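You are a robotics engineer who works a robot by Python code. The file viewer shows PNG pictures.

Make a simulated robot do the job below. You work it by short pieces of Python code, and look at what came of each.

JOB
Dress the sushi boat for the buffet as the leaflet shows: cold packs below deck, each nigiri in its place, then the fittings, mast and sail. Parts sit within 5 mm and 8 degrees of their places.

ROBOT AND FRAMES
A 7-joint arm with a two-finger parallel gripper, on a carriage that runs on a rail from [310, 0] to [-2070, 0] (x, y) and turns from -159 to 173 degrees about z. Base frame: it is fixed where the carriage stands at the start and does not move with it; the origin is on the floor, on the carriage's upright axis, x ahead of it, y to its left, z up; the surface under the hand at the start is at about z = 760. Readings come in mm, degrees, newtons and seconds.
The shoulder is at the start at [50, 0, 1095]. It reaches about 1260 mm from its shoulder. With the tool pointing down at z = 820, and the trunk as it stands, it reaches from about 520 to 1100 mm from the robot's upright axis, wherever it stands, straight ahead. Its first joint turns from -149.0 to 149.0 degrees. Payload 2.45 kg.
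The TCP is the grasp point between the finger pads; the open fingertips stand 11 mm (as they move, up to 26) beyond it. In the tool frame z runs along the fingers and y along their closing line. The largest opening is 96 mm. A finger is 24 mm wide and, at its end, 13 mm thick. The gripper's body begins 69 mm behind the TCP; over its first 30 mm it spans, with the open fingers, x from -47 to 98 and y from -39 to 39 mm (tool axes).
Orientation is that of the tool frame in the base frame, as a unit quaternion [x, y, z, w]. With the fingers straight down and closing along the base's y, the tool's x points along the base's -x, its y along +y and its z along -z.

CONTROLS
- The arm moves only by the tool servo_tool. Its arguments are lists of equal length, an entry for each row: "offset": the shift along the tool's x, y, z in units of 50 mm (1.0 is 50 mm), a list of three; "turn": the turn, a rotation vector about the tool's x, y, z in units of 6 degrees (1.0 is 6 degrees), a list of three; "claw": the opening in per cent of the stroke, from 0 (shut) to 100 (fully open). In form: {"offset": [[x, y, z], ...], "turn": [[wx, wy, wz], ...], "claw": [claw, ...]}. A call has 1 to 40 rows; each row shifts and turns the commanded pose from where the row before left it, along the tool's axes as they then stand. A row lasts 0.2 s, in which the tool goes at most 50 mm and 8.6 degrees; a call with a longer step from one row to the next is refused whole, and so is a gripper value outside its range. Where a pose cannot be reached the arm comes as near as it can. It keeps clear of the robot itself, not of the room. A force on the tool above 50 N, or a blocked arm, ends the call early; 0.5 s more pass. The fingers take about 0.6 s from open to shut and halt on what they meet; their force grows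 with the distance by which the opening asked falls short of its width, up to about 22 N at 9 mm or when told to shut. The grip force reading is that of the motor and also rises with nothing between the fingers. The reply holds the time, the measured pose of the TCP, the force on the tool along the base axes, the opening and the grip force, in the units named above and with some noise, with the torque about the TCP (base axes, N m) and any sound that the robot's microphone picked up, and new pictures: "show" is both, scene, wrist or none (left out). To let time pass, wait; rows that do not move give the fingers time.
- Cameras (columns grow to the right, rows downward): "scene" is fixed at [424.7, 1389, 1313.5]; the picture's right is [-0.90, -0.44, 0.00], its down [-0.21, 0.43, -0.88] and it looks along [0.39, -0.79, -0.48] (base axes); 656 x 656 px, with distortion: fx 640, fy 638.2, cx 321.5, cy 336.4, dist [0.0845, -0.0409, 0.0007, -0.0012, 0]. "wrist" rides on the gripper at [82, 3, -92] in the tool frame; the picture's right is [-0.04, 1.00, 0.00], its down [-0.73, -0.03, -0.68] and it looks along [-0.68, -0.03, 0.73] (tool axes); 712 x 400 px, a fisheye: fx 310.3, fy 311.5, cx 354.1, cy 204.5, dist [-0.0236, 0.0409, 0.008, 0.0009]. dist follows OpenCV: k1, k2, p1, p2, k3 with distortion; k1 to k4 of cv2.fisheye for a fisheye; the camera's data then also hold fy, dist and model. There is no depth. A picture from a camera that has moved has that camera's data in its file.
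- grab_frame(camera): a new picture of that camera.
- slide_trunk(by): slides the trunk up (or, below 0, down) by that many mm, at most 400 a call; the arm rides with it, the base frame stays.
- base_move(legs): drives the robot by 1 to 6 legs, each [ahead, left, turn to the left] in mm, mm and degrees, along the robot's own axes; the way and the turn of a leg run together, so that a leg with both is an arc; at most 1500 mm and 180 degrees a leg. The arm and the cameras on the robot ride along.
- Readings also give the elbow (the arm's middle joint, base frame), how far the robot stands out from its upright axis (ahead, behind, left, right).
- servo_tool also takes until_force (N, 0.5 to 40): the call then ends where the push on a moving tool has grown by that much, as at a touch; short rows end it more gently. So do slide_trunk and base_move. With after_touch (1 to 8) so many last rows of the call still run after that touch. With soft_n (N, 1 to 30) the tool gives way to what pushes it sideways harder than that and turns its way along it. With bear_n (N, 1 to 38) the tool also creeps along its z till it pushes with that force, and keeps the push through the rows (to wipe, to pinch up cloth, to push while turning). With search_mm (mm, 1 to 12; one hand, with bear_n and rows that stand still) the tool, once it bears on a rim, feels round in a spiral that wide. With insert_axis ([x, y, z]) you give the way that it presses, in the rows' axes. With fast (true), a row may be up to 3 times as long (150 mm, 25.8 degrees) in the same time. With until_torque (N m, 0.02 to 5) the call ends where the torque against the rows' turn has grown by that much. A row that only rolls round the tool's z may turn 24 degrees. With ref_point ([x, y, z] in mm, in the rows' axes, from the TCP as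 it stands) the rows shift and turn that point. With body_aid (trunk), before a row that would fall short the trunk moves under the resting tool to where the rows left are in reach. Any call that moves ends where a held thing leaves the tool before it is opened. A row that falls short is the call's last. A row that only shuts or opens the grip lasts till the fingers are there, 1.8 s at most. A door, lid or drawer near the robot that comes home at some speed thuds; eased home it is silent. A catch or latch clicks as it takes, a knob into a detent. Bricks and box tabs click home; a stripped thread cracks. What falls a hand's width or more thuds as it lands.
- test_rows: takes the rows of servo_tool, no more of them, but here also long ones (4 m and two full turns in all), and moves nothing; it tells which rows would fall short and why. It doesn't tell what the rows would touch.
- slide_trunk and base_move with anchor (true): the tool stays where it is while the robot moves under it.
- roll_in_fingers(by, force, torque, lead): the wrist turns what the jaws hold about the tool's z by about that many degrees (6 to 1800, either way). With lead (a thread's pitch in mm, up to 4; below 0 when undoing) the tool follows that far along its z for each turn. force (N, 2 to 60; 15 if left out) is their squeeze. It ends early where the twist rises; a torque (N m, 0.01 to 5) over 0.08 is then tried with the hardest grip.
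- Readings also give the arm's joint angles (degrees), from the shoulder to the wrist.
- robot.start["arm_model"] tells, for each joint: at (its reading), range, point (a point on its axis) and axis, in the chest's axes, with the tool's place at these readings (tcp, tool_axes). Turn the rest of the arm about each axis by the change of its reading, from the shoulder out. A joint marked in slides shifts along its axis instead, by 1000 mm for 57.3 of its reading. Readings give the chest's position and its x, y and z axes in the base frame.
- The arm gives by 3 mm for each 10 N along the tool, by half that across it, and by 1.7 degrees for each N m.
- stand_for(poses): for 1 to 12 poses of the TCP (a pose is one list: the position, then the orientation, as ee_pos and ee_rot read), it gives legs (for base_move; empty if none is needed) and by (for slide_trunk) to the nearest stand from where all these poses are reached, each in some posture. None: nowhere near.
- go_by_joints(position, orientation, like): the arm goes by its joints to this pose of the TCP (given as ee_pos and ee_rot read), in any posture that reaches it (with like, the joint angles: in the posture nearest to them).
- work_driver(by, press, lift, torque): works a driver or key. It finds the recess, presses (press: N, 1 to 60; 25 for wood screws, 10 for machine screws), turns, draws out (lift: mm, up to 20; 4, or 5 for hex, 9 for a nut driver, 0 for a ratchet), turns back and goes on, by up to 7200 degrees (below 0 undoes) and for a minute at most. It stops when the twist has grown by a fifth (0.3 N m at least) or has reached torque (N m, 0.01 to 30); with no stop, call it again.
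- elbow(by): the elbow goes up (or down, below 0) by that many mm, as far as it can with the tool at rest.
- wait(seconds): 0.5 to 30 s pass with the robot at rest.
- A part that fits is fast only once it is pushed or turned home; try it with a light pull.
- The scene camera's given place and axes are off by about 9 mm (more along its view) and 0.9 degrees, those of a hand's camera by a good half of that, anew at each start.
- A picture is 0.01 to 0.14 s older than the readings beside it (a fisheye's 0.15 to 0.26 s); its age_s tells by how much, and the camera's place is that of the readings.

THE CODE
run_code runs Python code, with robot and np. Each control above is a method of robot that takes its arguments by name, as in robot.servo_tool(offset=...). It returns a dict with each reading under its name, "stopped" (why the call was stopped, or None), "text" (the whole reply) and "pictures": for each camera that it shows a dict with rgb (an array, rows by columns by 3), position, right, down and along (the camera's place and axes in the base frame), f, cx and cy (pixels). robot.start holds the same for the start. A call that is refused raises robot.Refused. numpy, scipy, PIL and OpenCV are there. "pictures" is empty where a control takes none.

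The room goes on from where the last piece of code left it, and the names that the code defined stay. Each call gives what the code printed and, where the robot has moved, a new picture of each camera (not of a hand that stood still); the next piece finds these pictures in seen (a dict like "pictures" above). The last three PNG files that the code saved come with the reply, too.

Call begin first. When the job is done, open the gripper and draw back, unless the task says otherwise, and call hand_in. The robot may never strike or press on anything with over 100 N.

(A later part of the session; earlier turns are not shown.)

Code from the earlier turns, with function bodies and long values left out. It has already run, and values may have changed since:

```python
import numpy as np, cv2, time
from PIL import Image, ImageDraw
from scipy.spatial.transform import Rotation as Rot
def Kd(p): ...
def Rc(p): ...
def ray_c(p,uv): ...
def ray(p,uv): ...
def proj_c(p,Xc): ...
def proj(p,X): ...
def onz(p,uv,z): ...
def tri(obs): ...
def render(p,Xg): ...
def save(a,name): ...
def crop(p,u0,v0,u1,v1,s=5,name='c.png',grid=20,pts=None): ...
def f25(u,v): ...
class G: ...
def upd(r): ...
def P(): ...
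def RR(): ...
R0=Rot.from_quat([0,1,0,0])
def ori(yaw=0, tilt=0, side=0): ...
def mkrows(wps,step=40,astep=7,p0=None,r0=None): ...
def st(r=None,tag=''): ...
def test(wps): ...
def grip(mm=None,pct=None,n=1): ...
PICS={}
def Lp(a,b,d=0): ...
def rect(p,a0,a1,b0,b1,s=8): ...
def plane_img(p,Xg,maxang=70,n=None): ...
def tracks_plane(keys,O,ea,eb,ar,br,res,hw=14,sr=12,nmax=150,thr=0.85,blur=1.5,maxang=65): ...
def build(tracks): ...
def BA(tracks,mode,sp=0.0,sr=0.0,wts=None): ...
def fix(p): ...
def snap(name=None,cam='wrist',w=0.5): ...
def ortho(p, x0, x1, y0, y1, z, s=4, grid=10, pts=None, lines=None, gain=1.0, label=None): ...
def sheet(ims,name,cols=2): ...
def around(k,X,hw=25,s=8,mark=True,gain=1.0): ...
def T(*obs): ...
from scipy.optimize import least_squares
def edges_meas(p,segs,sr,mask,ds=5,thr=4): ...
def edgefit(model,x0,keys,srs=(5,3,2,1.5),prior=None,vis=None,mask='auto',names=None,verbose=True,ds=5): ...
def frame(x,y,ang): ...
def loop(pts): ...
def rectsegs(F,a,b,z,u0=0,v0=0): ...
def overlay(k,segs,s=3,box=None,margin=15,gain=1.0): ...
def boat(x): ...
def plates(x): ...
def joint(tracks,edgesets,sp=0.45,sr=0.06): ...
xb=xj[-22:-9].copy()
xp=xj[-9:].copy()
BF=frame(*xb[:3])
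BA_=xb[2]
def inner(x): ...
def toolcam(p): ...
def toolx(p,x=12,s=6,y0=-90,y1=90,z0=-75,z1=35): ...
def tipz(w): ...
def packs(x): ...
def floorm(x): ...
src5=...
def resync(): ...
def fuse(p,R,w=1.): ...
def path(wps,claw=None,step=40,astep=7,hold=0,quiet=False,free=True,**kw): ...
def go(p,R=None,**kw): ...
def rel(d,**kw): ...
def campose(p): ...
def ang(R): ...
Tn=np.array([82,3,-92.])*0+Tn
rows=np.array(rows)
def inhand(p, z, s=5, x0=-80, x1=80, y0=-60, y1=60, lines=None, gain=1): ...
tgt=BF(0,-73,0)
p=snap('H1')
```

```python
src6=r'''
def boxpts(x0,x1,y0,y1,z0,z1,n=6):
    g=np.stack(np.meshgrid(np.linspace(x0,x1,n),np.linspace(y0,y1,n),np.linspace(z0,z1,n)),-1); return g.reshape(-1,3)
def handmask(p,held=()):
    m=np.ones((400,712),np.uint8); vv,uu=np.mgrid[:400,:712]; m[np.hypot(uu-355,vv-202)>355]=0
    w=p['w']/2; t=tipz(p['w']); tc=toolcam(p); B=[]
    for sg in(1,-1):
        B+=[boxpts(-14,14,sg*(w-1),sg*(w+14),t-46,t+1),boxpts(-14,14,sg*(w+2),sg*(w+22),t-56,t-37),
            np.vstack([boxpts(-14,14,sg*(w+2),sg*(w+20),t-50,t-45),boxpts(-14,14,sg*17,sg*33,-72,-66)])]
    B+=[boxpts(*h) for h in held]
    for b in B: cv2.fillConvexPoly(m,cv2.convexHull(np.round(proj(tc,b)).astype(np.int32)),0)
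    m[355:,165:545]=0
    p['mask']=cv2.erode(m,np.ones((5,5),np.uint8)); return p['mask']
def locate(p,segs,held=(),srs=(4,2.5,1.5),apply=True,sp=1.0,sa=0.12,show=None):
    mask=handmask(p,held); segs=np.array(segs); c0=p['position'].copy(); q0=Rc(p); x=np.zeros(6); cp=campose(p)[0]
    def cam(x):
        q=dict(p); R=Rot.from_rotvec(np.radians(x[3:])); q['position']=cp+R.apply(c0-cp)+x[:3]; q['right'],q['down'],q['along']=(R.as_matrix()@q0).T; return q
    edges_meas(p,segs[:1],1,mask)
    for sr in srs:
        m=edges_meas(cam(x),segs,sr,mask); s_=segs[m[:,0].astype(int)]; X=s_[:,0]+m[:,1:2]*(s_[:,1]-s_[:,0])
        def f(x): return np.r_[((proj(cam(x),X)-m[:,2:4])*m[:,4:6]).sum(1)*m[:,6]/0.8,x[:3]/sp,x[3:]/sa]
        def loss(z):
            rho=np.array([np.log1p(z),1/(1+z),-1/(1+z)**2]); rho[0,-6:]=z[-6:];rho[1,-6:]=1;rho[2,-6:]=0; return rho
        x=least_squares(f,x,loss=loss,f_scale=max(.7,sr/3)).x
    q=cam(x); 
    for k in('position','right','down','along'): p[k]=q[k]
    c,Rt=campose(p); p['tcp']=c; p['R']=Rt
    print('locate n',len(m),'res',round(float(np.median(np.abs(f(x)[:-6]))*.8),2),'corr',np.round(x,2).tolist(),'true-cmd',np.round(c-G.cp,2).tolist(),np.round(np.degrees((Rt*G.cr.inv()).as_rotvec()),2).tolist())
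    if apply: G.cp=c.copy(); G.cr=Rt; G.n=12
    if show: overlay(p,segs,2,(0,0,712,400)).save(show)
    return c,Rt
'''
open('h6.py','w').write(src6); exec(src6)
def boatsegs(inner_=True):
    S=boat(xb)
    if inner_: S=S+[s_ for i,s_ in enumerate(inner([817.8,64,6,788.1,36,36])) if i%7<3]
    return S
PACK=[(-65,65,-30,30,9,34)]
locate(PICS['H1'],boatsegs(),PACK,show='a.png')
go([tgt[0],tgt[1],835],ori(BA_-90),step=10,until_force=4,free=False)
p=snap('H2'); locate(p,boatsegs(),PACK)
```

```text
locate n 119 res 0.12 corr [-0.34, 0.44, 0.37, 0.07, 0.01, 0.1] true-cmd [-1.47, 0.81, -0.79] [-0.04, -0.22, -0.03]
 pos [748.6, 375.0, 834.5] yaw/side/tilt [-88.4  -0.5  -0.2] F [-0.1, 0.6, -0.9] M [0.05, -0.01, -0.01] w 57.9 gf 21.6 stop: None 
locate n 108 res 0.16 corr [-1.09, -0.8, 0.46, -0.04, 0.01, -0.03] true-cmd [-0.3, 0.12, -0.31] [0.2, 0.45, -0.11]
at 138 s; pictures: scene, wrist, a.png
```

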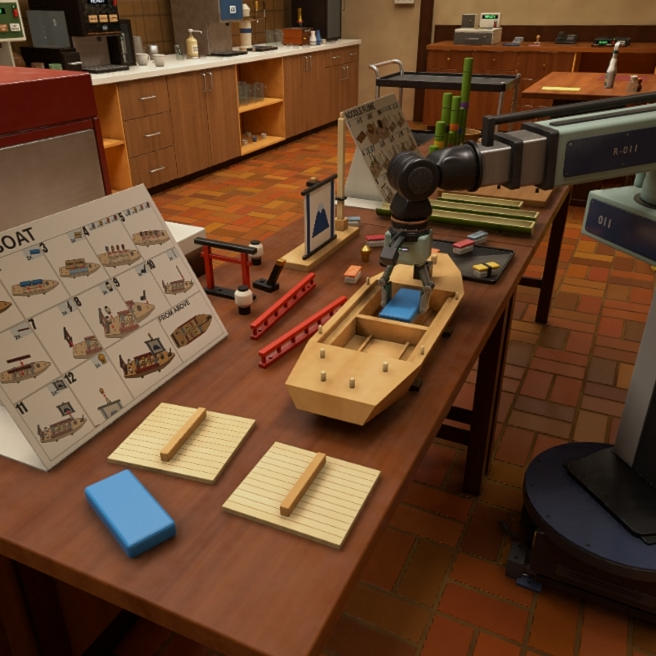

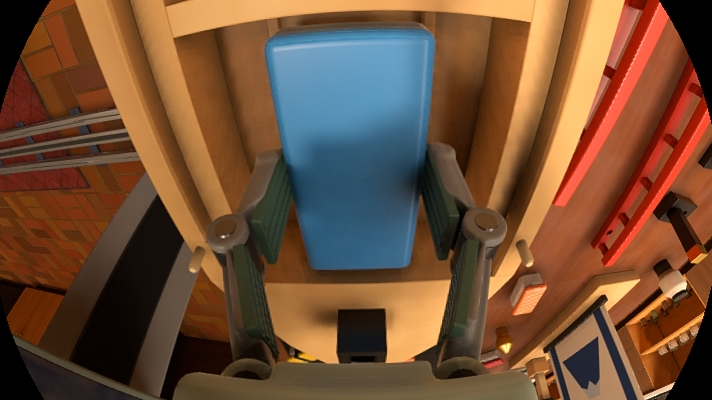

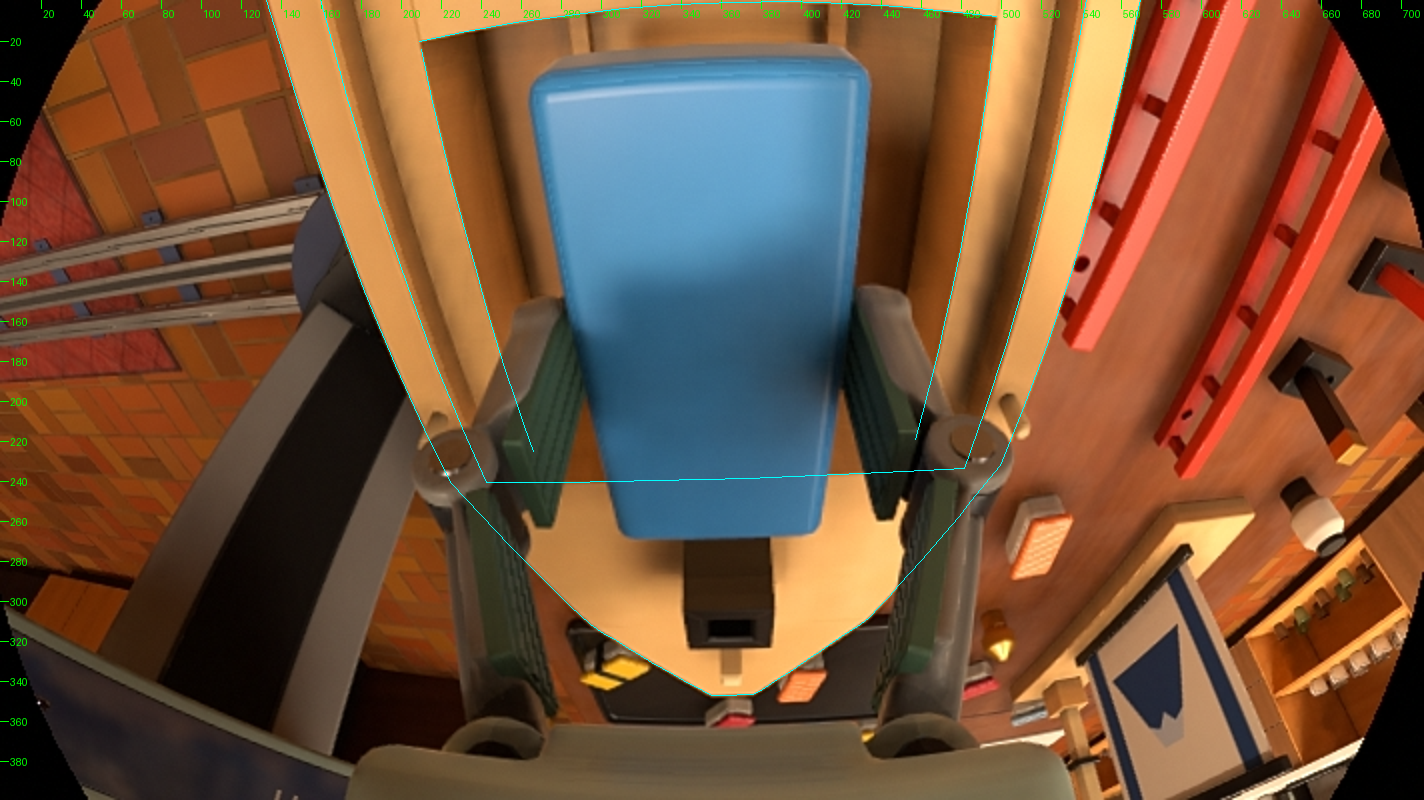

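```python
go([tgt[0],tgt[1],810],ori(BA_-90),step=2.5,until_force=4,free=False)
p=snap('H3'); st(); locate(p,boatsegs(),PACK)
```

```text
pos [747.3, 375.5, 814.7] yaw/side/tilt [-88.4   0.1  -0.1] F [0.6, 0.3, 0.8] M [0.03, 0.05, 0.03] w 57.9 gf 21.7 stop: stopped in row 10: the force on the tool changed by as much as was asked; the commanded pose now lies on the row's line, as far along as the tool got 
 pos [747.3, 375.5, 814.7] yaw/side/tilt [-88.4   0.1  -0.1] F [-0.3, 0.1, 0.6] M [-0.01, 0.01, -0.02] w 57.9 gf 21.3 stop: None 
locate n 108 res 0.2 corr [-0.34, -0.61, -0.53, -0.05, 0.04, 0.06] true-cmd [1.53, 0.65, 0.02] [-0.06, -0.11, -0.03]
at 142 s; pictures: scene, wrist
```

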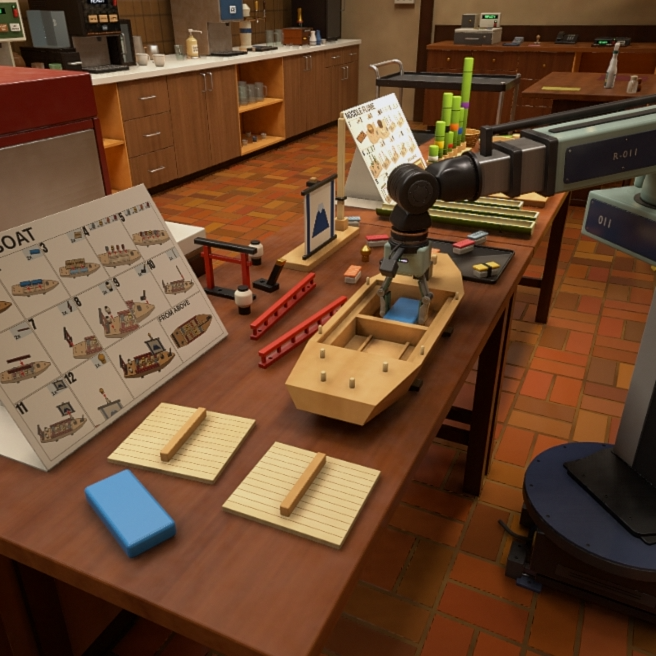

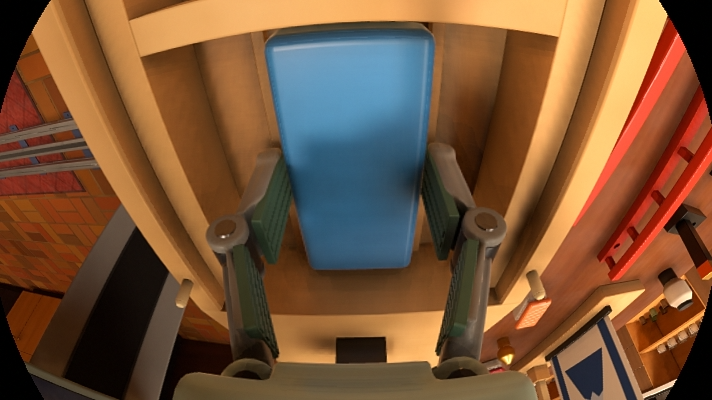

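```python
grip(70)
rel([0,0,70],step=20); snap('H4')
path([([760,520,930],None),([840,880,900],ori(-24.8))],step=40)
for t in (0,4,5,6,7):
    Rt=Rot.from_rotvec(np.radians(t)*np.array([np.cos(np.radians(-24.8)),np.sin(np.radians(-24.8)),0]))*ori(-24.8)
    print(t,Rt.apply([0,0,1])*100); test([(np.array([882.8,965.7,770])-Rt.apply([0,0,22]),Rt)])
print(G.last['text'])
save(PICS['H4']['rgb'],'a.png')
```

```text
grip pos [747.3, 375.5, 814.7] yaw/side/tilt [-88.4   0.1  -0.1] F [0.2, 0.4, 0.0] M [0.01, -0.01, 0.0] w 69.8 gf 0.0 stop: None 
 pos [749.0, 375.6, 885.0] yaw/side/tilt [-88.4   0.1  -0.1] F [0.7, 0.2, -0.6] M [0.01, -0.02, 0.03] w 69.8 gf 0.1 stop: None 
 pos [838.1, 877.9, 899.8] yaw/side/tilt [-24.7  -0.2  -0.1] F [0.2, 0.0, -0.5] M [-0.02, 0.02, 0.0] w 69.8 gf 0.1 stop: None 
0 [   0.    0. -100.]
would fall short: row 2 (row 2: joint 3, 4 at its end (1 is at the shoulder); short by 38.0 mm and 0.0 degrees; no clear posture reaches the last pose from here; with body_aid the robot looks for a place from which the rows are in reach)
4 [  2.9   6.3 -99.8]
would fall short: row 2 (row 2: joint 3, 4 at its end (1 is at the shoulder); short by 19.0 mm and 0.0 degrees; no clear posture reaches the last pose from here; it does with the tool turned by [27.0, -13.0, 0.0] degrees about the base axes; with body_aid the robot looks for a place from which the rows are in reach)
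5 [  3.7   7.9 -99.6]
would fall short: row 2 (row 2: joint 3, 4 at its end (1 is at the shoulder); short by 13.0 mm and 0.0 degrees; no clear posture reaches the last pose from here; it does with the tool turned by [27.0, -13.0, 0.0] degrees about the base axes; with body_aid the robot looks for a place from which the rows are in reach)
6 [  4.4   9.5 -99.5]
would fall short: row 2 (row 2: joint 3, 4 at its end (1 is at the shoulder); short by 6.0 mm and 0.0 degrees; no clear posture reaches the last pose from here; it does with the tool turned by [27.0, -13.0, 0.0] degrees about the base axes; with body_aid the robot looks for a place from which the rows are in reach)
7 [  5.1  11.1 -99.3]
every row is in reach
time: 147.3
ee_pos: [838.1, 877.9, 899.8]
ee_rot: [0.214, 0.977, -0.002, -0.001]
force: [0.2, 0.0, -0.5]
moment: [-0.02, 0.02, 0.0]
grip_width: 69.8
gripper_force: 0.1
joint angles: [-14.6, 91.3, 14.9, 14.9, 0.1, -91.7, 84.2]
elbow: [787.5, 790.8, 1116.2]
joints allow a turn about the tool's z of: [80.0, -250.0]
trunk travel left (down, up): [-600.0, 110.0]
robot x, y, heading: [302.8, -0.8, 45.0]
stands out: [1052.0, 1920.0, 1907.0, 239.0]
chest position: [303.5, 1.0, 1095.8]
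chest axes: [[0.7096, 0.7046, 0.0], [-0.7046, 0.7096, 0.0], [0.0, 0.0, 1.0]]
at 147 s; pictures: scene, wrist, a.png
```

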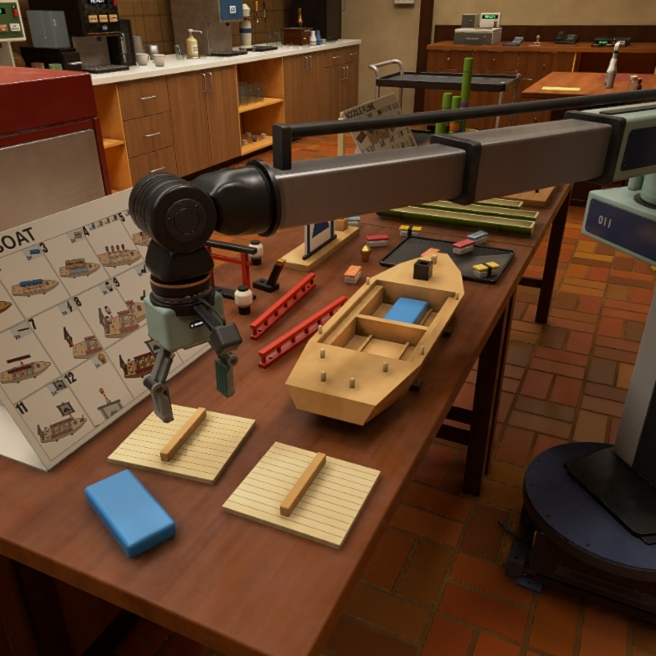

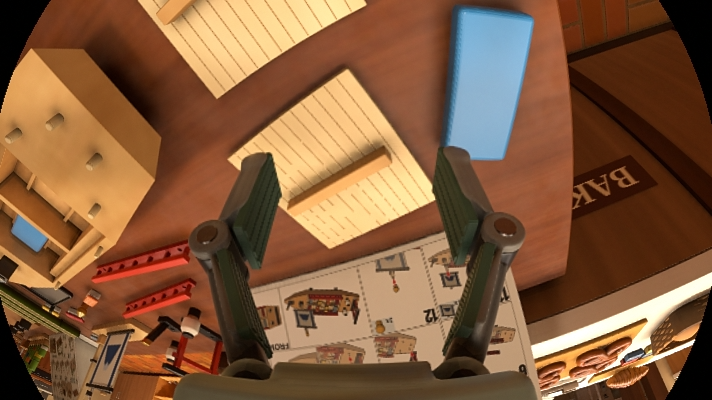

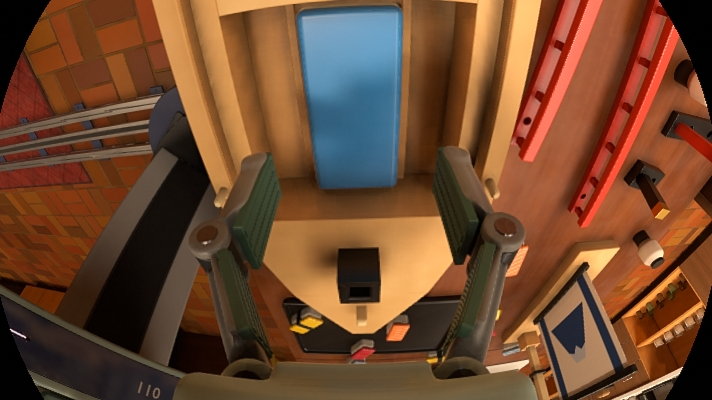

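```python
axp=np.array([np.cos(np.radians(-24.8)),np.sin(np.radians(-24.8)),0])
Rt=Rot.from_rotvec(np.radians(8)*axp)*ori(-24.8)
g=np.array([882.8,965.7,771.5])-Rt.apply([0,0,22])
grip(76)
go(g-Rt.apply([0,0,45]),Rt)
p=snap('K3')
go(g,Rt,step=8,until_force=4)
grip(56); grip(0)
upd(robot.wait(seconds=.5)); st()
rel([0,0,25],step=8)
go(G.cp+np.array([-60,-10,20]),ori(-24.8),step=15,astep=3)
p=snap('H5'); st()
inhand(p,12,lines=rectsegs(frame(0,0,0),62,28.5,0)).save('a.png')
```

```text
grip pos [838.3, 878.1, 899.7] yaw/side/tilt [-24.7  -0.2  -0.1] F [-0.4, -0.1, 0.4] M [0.02, 0.02, -0.01] w 75.4 gf 0.2 stop: None 
 pos [876.5, 956.1, 838.4] yaw/side/tilt [-24.8   7.8   0.1] F [-0.6, 0.8, 0.0] M [0.0, -0.03, -0.01] w 75.4 gf 0.1 stop: None 
 pos [880.8, 962.6, 793.8] yaw/side/tilt [-24.9   8.   -0. ] F [0.6, 0.4, -0.4] M [-0.02, -0.02, -0.01] w 75.4 gf 0.1 stop: None 
grip pos [880.6, 962.3, 793.8] yaw/side/tilt [-24.9   7.9  -0.1] F [-0.2, -1.2, 1.1] M [-0.04, 0.01, 0.0] w 59.3 gf 6.9 stop: None 
grip pos [880.6, 962.3, 793.9] yaw/side/tilt [-24.9   8.   -0. ] F [0.2, 0.5, 2.9] M [0.03, -0.03, 0.03] w 59.3 gf 20.9 stop: None 
 pos [880.6, 962.3, 793.9] yaw/side/tilt [-24.9   8.   -0. ] F [0.6, 0.4, 3.0] M [0.01, 0.01, 0.01] w 59.3 gf 21.2 stop: None 
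 pos [880.8, 962.8, 818.5] yaw/side/tilt [-24.9   7.9  -0.1] F [-0.6, 0.3, -2.0] M [0.02, 0.01, 0.0] w 59.3 gf 21.1 stop: None 
 pos [820.9, 952.5, 841.1] yaw/side/tilt [-24.8  -0.   -0.2] F [1.0, 0.5, -0.6] M [0.03, 0.01, -0.02] w 59.3 gf 20.7 stop: None 
 pos [820.6, 952.7, 841.0] yaw/side/tilt [-24.8  -0.2  -0.2] F [0.1, -0.1, -2.0] M [0.02, 0.0, 0.0] w 59.3 gf 21.1 stop: None
at 157 s; pictures: scene, wrist, a.png
```

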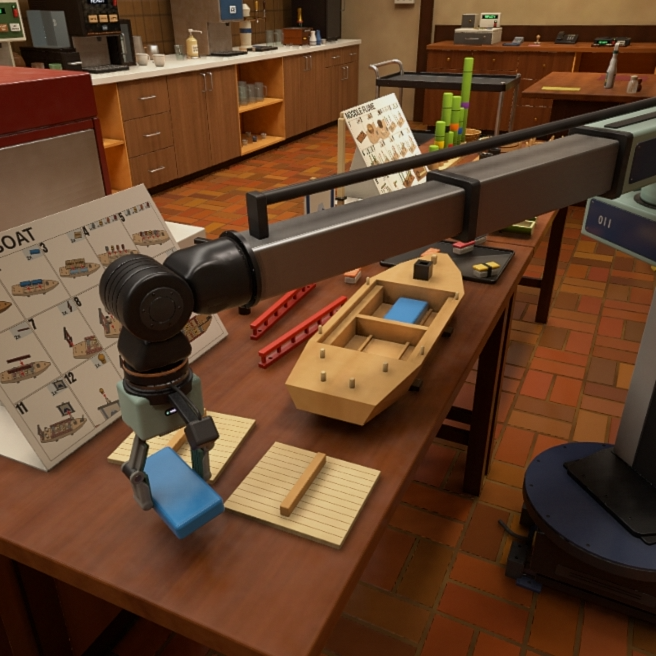

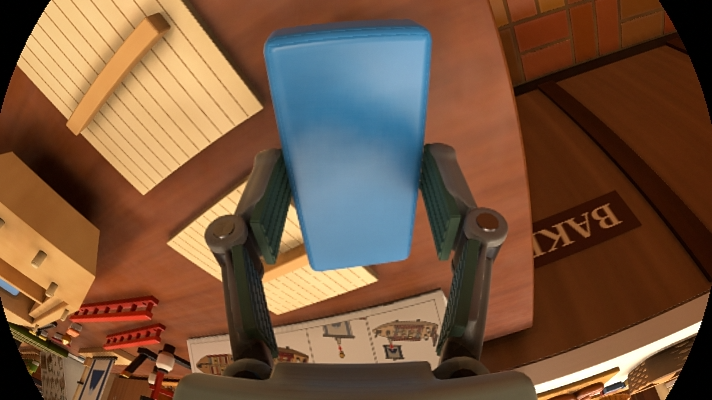

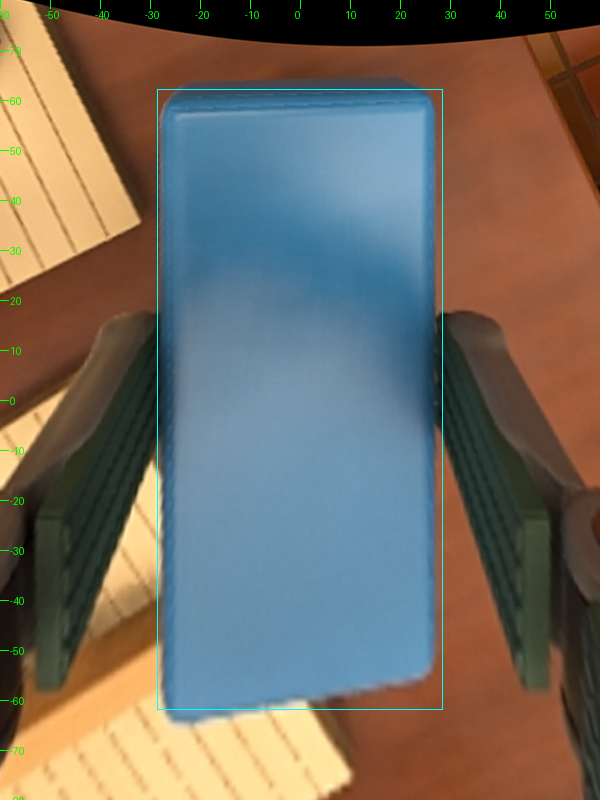

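```python
axp2=np.array([np.cos(np.radians(-6)),np.sin(np.radians(-6)),0])
Rt2=Rot.from_rotvec(np.radians(8)*axp2)*ori(-6)
g2=np.array([740,968,771.5])-Rt2.apply([0,0,22])
go(g2+[0,0,25],Rt2,step=20,astep=4)
go(g2+[0,0,-3],Rt2,step=2.5,until_force=3.5)
grip(76)
rel([0,-3,40],step=15)
go([740,968,832],ori(-6))
p=snap('K4')
sheet([ortho(p,660,820,920,1020,780,5,10,lines=rectsegs(frame(740,968,-6),62,28.5,0))],'a.png',1)
```

```text
pos [738.7, 964.6, 819.1] yaw/side/tilt [-5.9  8.2 -0.4] F [-0.7, -0.1, -1.1] M [0.0, 0.02, 0.01] w 59.3 gf 20.7 stop: None 
 pos [737.9, 965.3, 794.5] yaw/side/tilt [-5.9  8.  -0.1] F [-0.3, 0.8, -0.9] M [-0.08, -0.01, -0.01] w 59.3 gf 20.6 stop: stopped in row 12: the force on the tool changed by as much as was asked; the commanded pose now lies on the row's line, as far along as the tool got 
grip pos [738.0, 965.3, 794.4] yaw/side/tilt [-5.9  8.  -0.1] F [-0.2, 0.1, -0.1] M [-0.03, 0.03, 0.0] w 76.3 gf 0.0 stop: None 
 pos [738.0, 963.1, 834.5] yaw/side/tilt [-5.9  8.  -0.1] F [-0.2, 0.2, 0.9] M [0.01, 0.0, 0.0] w 76.3 gf 0.2 stop: None 
 pos [741.6, 968.2, 832.3] yaw/side/tilt [-5.8  0.1 -0.2] F [0.0, 0.9, -0.4] M [-0.02, 0.01, -0.03] w 76.3 gf 0.0 stop: None
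at 166 s; pictures: scene, wrist, a.png
```

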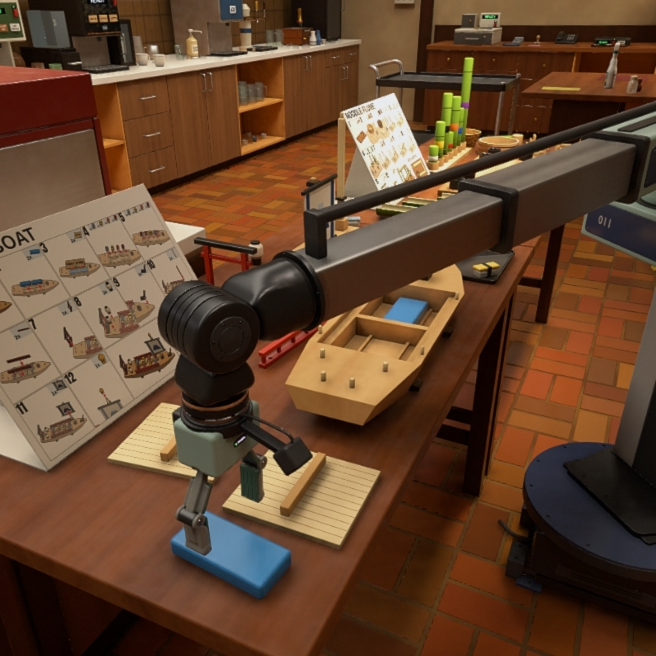

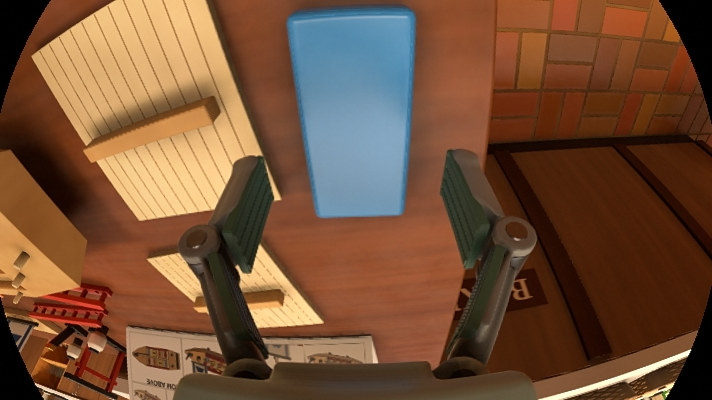

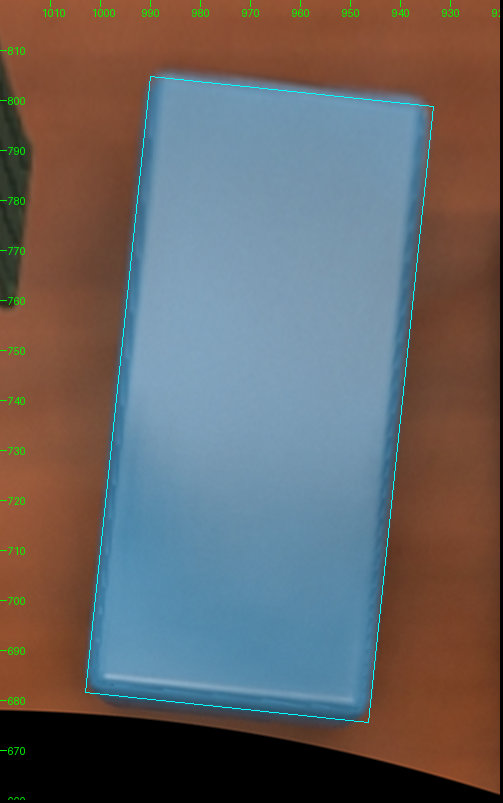

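```python
go([741,968.5,792.3],ori(-6),step=15)
grip(0)
tgt=BF(0,73,0)
rel([0,0,40],step=15)
path([([741,968,920],None),([tgt[0],650,920],ori(BA_-90)),([tgt[0],tgt[1],920],None),([tgt[0],tgt[1],868],None)],step=30,astep=6)
p=snap('H6'); locate(p,boatsegs(),PACK)
sheet([inhand(PICS[k],12,lines=rectsegs(frame(0,0,0),62,28.5,0)) for k in('H1','H6')],'a.png')
```

```text
pos [740.6, 967.0, 792.6] yaw/side/tilt [-6.  -0.  -0.2] F [-0.2, -0.9, -0.9] M [0.0, -0.03, 0.0] w 76.3 gf 0.1 stop: None 
grip pos [740.7, 966.9, 792.7] yaw/side/tilt [-6.2  0.1 -0.2] F [0.0, 0.0, 2.7] M [0.01, 0.02, 0.0] w 57.9 gf 21.8 stop: None 
 pos [742.5, 967.6, 831.0] yaw/side/tilt [-6.2 -0.  -0.2] F [-0.8, -0.1, -1.2] M [-0.02, 0.03, 0.01] w 57.9 gf 22.2 stop: None 
 pos [743.5, 520.9, 868.7] yaw/side/tilt [-88.4   0.2   0.1] F [-0.2, -0.7, -1.6] M [0.01, -0.04, 0.0] w 57.9 gf 21.8 stop: None 
locate n 125 res 0.15 corr [-1.04, -1.16, -0.68, -0.12, 0.01, -0.01] true-cmd [-0.15, 0.26, -0.85] [-0.09, -0.15, 0.06]
at 175 s; pictures: scene, wrist, a.png
```

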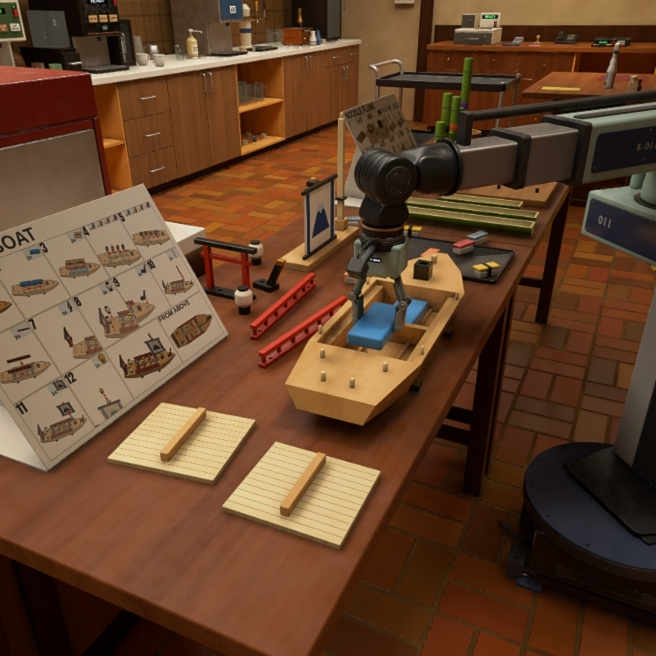

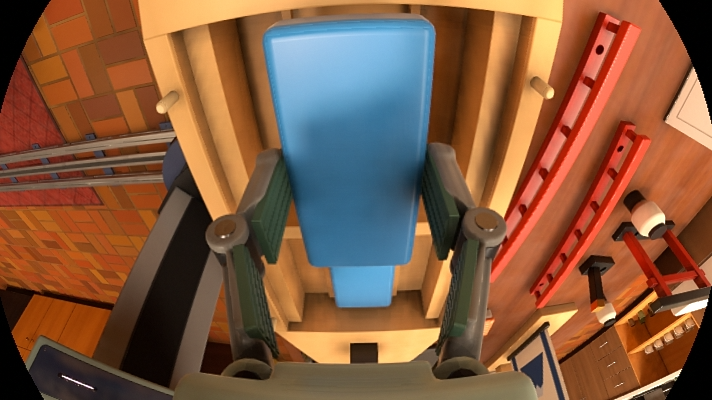

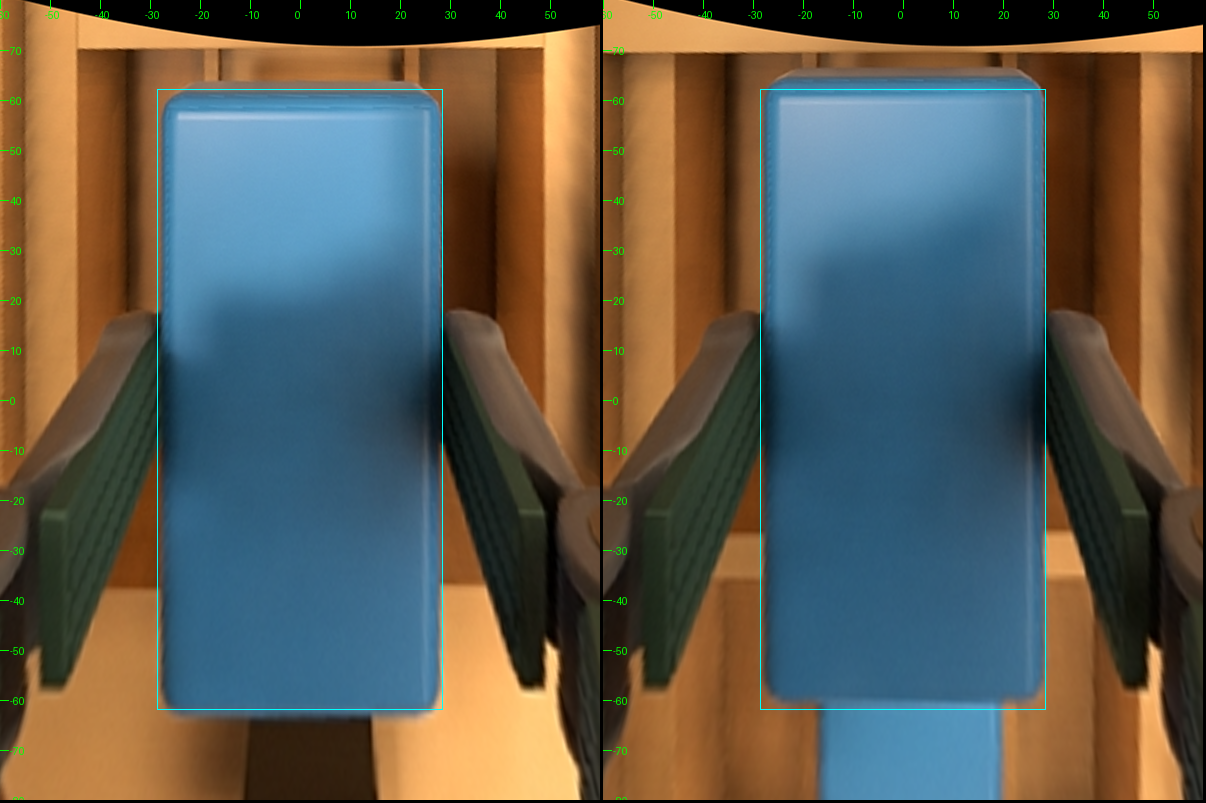

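```python
tgt=BF(0,70.5,0)
go([tgt[0],tgt[1],835],ori(BA_-90),step=8,until_force=4,free=False)
p=snap('H7'); locate(p,boatsegs(),PACK)
r=go([tgt[0],tgt[1],810],ori(BA_-90),step=2.5,until_force=4,free=False)
if P()[2]<816.5:
    grip(70); rel([0,0,70],step=20)
    go(BF(20,0,930),ori(0,-15)); p=snap('H8'); locate(p,boatsegs())
    sheet([ortho(p,660,830,290,610,801,5,10,lines=rectsegs(BF,28.5,62,0,0,73)+rectsegs(BF,28.5,62,0,0,-73))],'a.png',1)
```

```text
pos [743.7, 519.3, 836.2] yaw/side/tilt [-88.4   0.2   0. ] F [-0.6, -0.3, -1.6] M [0.01, -0.01, 0.0] w 57.9 gf 21.7 stop: None 
locate n 98 res 0.1 corr [0.42, -0.63, 0.52, -0.02, -0.02, 0.03] true-cmd [-0.72, 0.3, 0.45] [0.0, -0.25, 0.0]
 pos [744.0, 518.7, 814.8] yaw/side/tilt [-88.2   0.1  -0.1] F [-0.4, 0.4, 0.3] M [-0.11, -0.02, 0.0] w 57.9 gf 21.6 stop: stopped in row 11: the force on the tool changed by as much as was asked; the commanded pose now lies on the row's line, as far along as the tool got 
grip pos [744.0, 518.7, 814.8] yaw/side/tilt [-88.4  -0.5   0.2] F [0.1, -1.0, -0.7] M [-0.03, 0.02, -0.02] w 69.8 gf 0.0 stop: None 
 pos [744.2, 518.1, 883.5] yaw/side/tilt [-88.4  -0.3   0.2] F [0.3, -0.2, -1.0] M [-0.02, 0.01, -0.02] w 69.8 gf 0.0 stop: None 
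 pos [766.6, 449.9, 929.9] yaw/side/tilt [  0.1  -0.1 -15.2] F [-0.1, 0.0, -0.4] M [0.0, 0.0, 0.01] w 69.8 gf 0.1 stop: None 
locate n 332 res 0.1 corr [-0.47, -0.63, -0.45, -0.19, 0.02, 0.03] true-cmd [0.72, -0.28, 0.05] [-0.16, 0.2, -0.08]
at 186 s; pictures: scene, wrist, a.png
```

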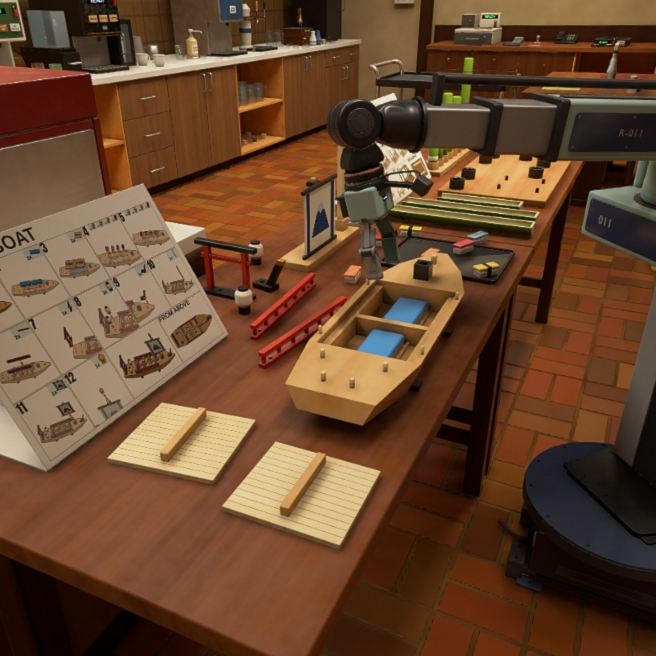

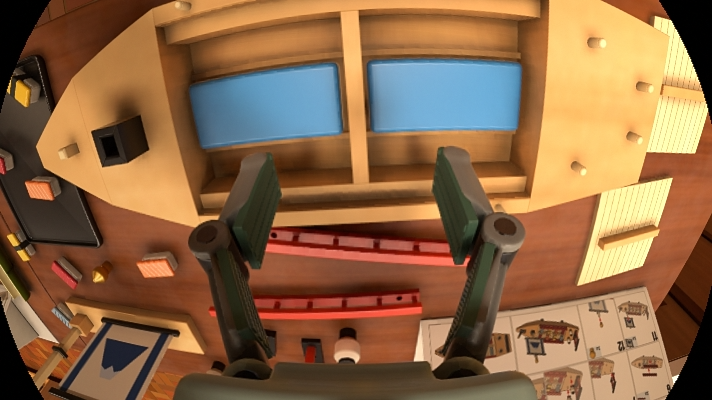

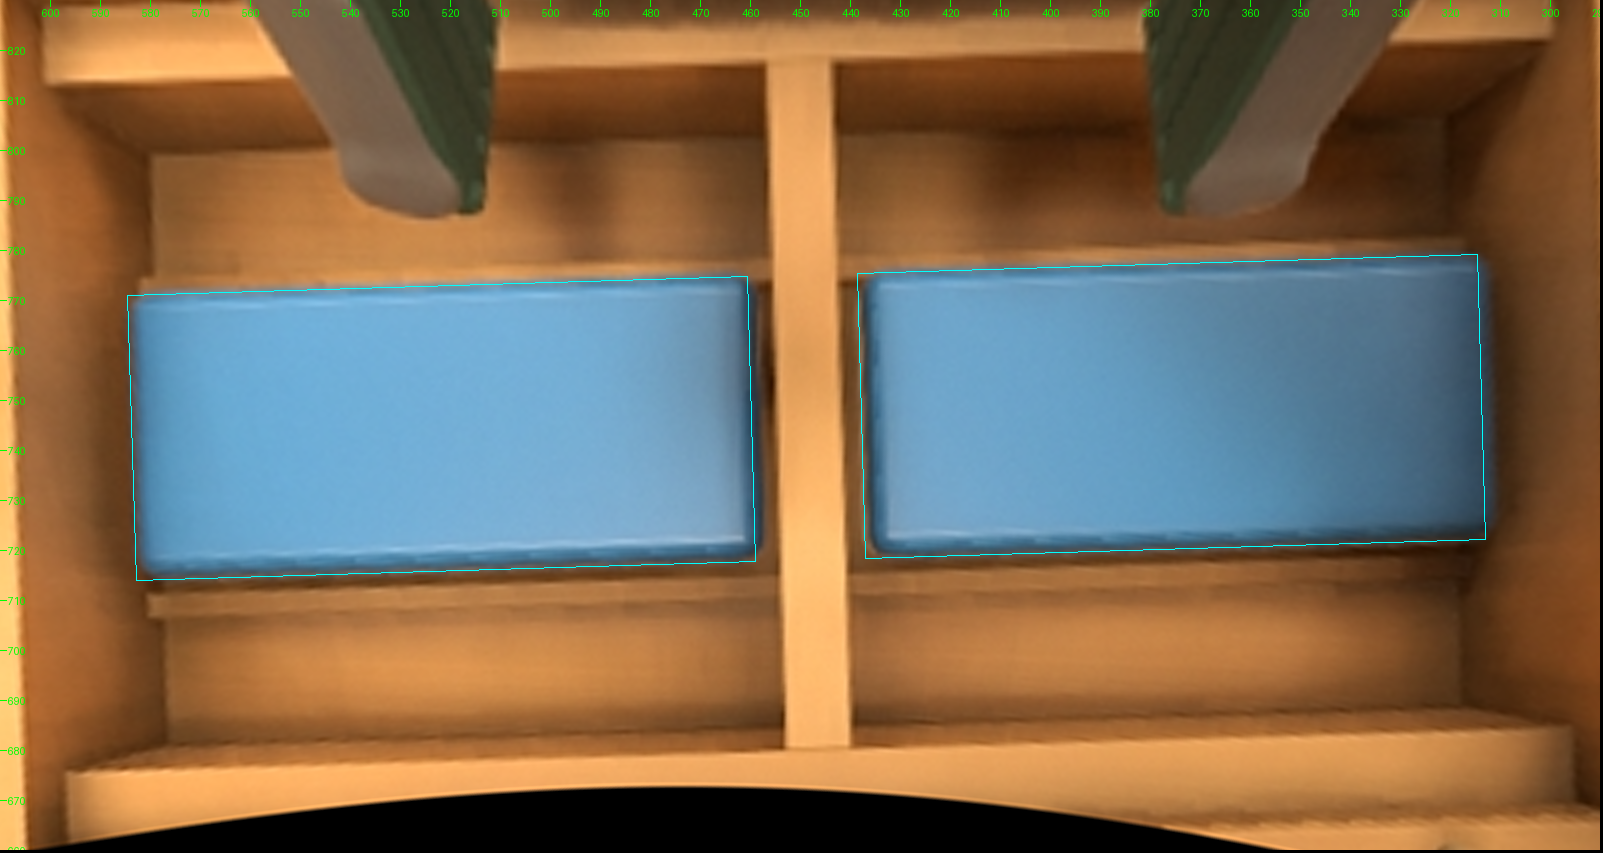

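```python
def handles(x):
    return rectsegs(frame(*xp[0:3]),x[0],x[1],x[2])+rectsegs(frame(*xp[3:6]),x[0],x[1],x[2])
xh=edgefit(handles,[6,54,779],['A0','A1','A2','A3','A4','K0','K4'],srs=(3,2,1.5),names='hw hl z')
PL1=xp[0:3];PL2=xp[3:6]
grip(40)
path([([740,700,930],ori(-45,0)),([PL1[0],PL1[1],850],ori(PL1[2]-90))])
p=snap('D0'); 
PLs=lambda q: rectsegs(frame(*q),77.1,69.1,767)
locate(p,PLs(PL1)+PLs(PL2)+boatsegs(False))
sheet([overlay('D0',handles(xh)+plates(xp),2,(0,0,712,400)),overlay('A2',handles(xh)+plates(xp),3)],'a.png',1)
```

```text
fit {'hw': 5.52, 'hl': 54.72, 'z': 781.72} | res [(53, 0.2), (64, 0.17), (106, 0.2), (54, 0.47), (43, 0.4), (77, 0.31), (66, 1.05)]
grip pos [766.5, 449.8, 929.9] yaw/side/tilt [  0.   -0.2 -15.2] F [0.5, -0.1, 0.7] M [0.0, 0.02, 0.02] w 39.5 gf 0.1 stop: None 
 pos [716.6, 841.3, 851.3] yaw/side/tilt [-88.7  -0.2  -0. ] F [-0.1, 0.1, 0.2] M [0.0, 0.02, -0.05] w 39.5 gf 0.1 stop: None 
locate n 180 res 0.08 corr [-0.64, 2.84, 0.0, -0.03, 0.11, -0.06] true-cmd [1.45, 2.58, 1.36] [-0.02, 0.1, -0.24]
at 191 s; pictures: scene, wrist, a.png
```

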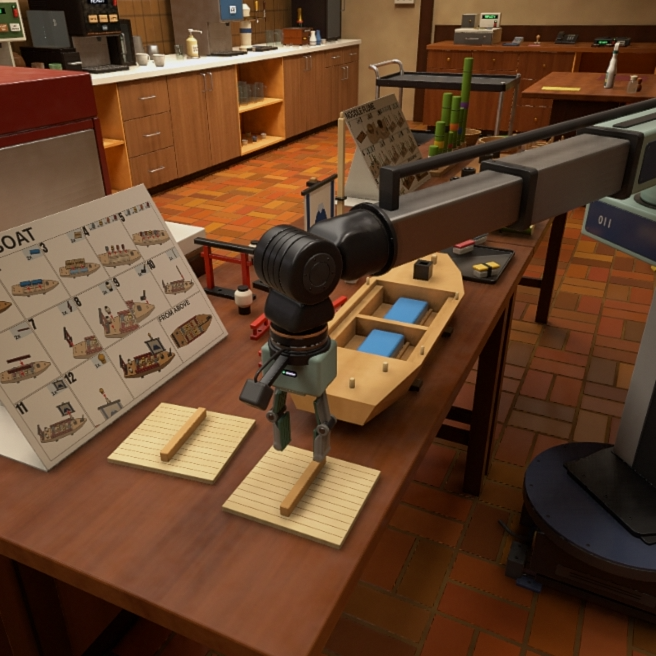

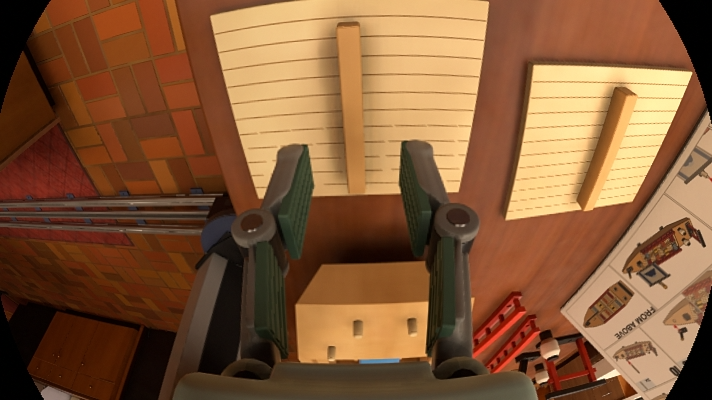

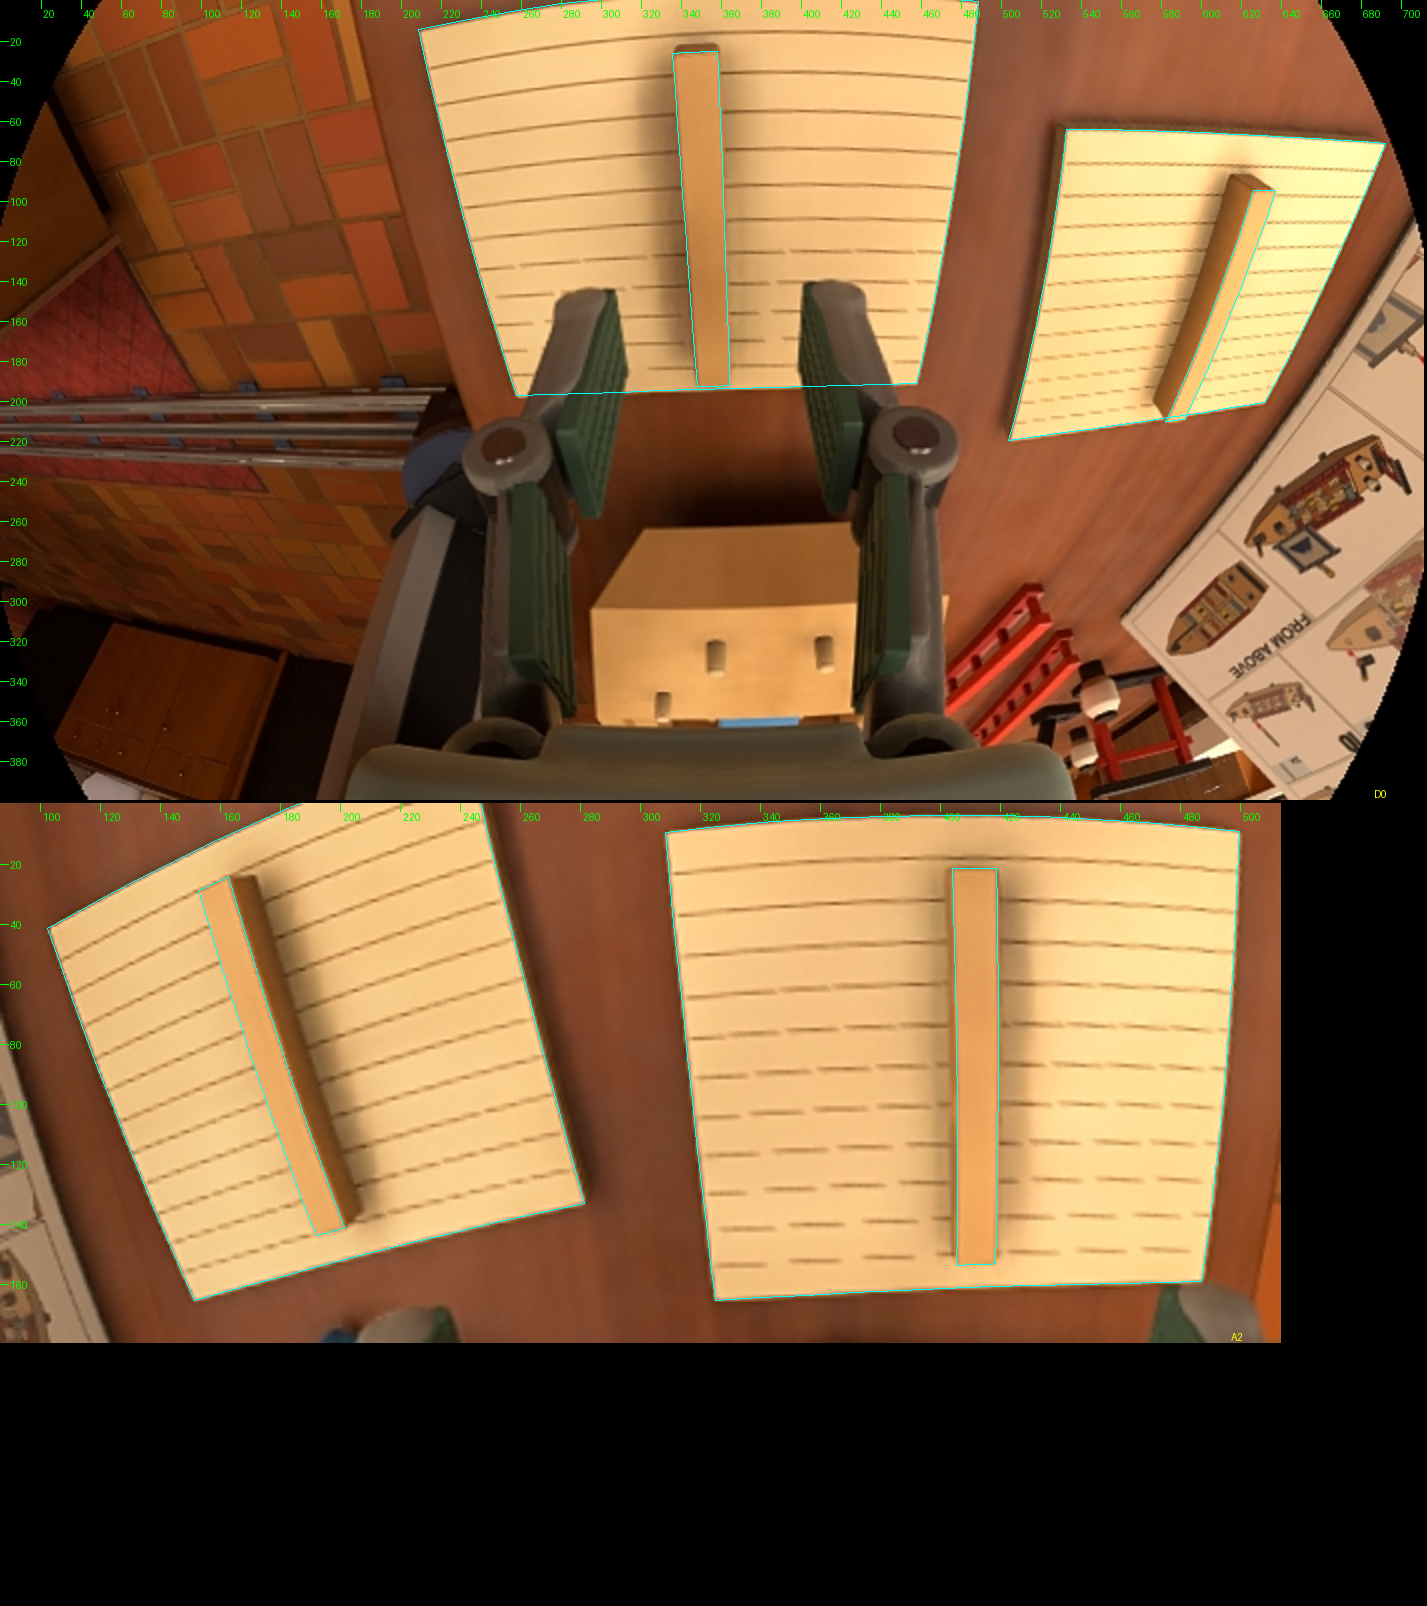

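```python
go([PL1[0],PL1[1],815],ori(PL1[2]-90),step=12,free=False)
p=snap('D1'); locate(p,PLs(PL1)+PLs(PL2))
go([PL1[0],PL1[1],795.5],ori(PL1[2]-90),step=6,until_force=4,free=False)
grip(0); rel([0,0,40],step=10)
p=snap('D2'); st()
def Xf(x):
    R=Rot.from_rotvec(np.radians(x[3:6])); return lambda a,b,c: R.apply([a,b,c])+x[:3]
def plate_t(x):
    F=Xf(x); return rectsegs(F,69.1,77.1,0)+rectsegs(F,54.8,5.6,-14.4)
def fit_inhand(p,model,x0,prior=(3,3,3,2,2,2),srs=(4,2.5,1.5),show='a.png',s=2,vis=None,box=(0,0,712,400),gain=1,ds=5):
    tc=toolcam(p); tc['mask']=handmask(p)
    x=edgefit(model,x0,[tc],srs=srs,prior=prior,vis=vis,ds=ds)
    if show: overlay(tc,model(x),s,box,gain=gain).save(show)
    return x
xin=fit_inhand(p,plate_t,[0,0,28.5,0,0,0])
```

```text
pos [714.2, 838.2, 814.3] yaw/side/tilt [-88.2   0.2  -0.2] F [-0.8, 0.6, 0.1] M [0.01, -0.01, -0.02] w 39.5 gf 0.1 stop: None 
locate n 138 res 0.07 corr [1.69, 1.63, -0.51, 0.04, 0.02, -0.05] true-cmd [-0.61, -0.02, -0.35] [0.18, -0.21, 0.09]
 pos [715.3, 835.7, 796.4] yaw/side/tilt [-88.4   0.2  -0.2] F [-0.4, -0.2, -1.3] M [0.02, -0.01, 0.03] w 39.5 gf 0.0 stop: None 
grip pos [715.7, 837.9, 794.3] yaw/side/tilt [-88.4  -0.2  -0.1] F [0.1, -0.9, -0.2] M [0.01, 0.06, -0.03] w 11.9 gf 22.4 stop: None 
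 pos [715.0, 837.1, 835.5] yaw/side/tilt [-88.4  -0.1  -0.1] F [-0.5, 0.2, -1.7] M [0.02, 0.0, -0.03] w 11.9 gf 21.7 stop: None 
 pos [715.0, 837.2, 835.7] yaw/side/tilt [-88.4  -0.1  -0.1] F [-0.5, 0.3, -0.6] M [-0.02, 0.04, 0.0] w 11.9 gf 21.9 stop: None 
fit [0.16, 0.13, 28.1, -0.2, -0.14, 0.05] | res [(90, 0.13)]
at 196 s; pictures: scene, wrist, a.png
```

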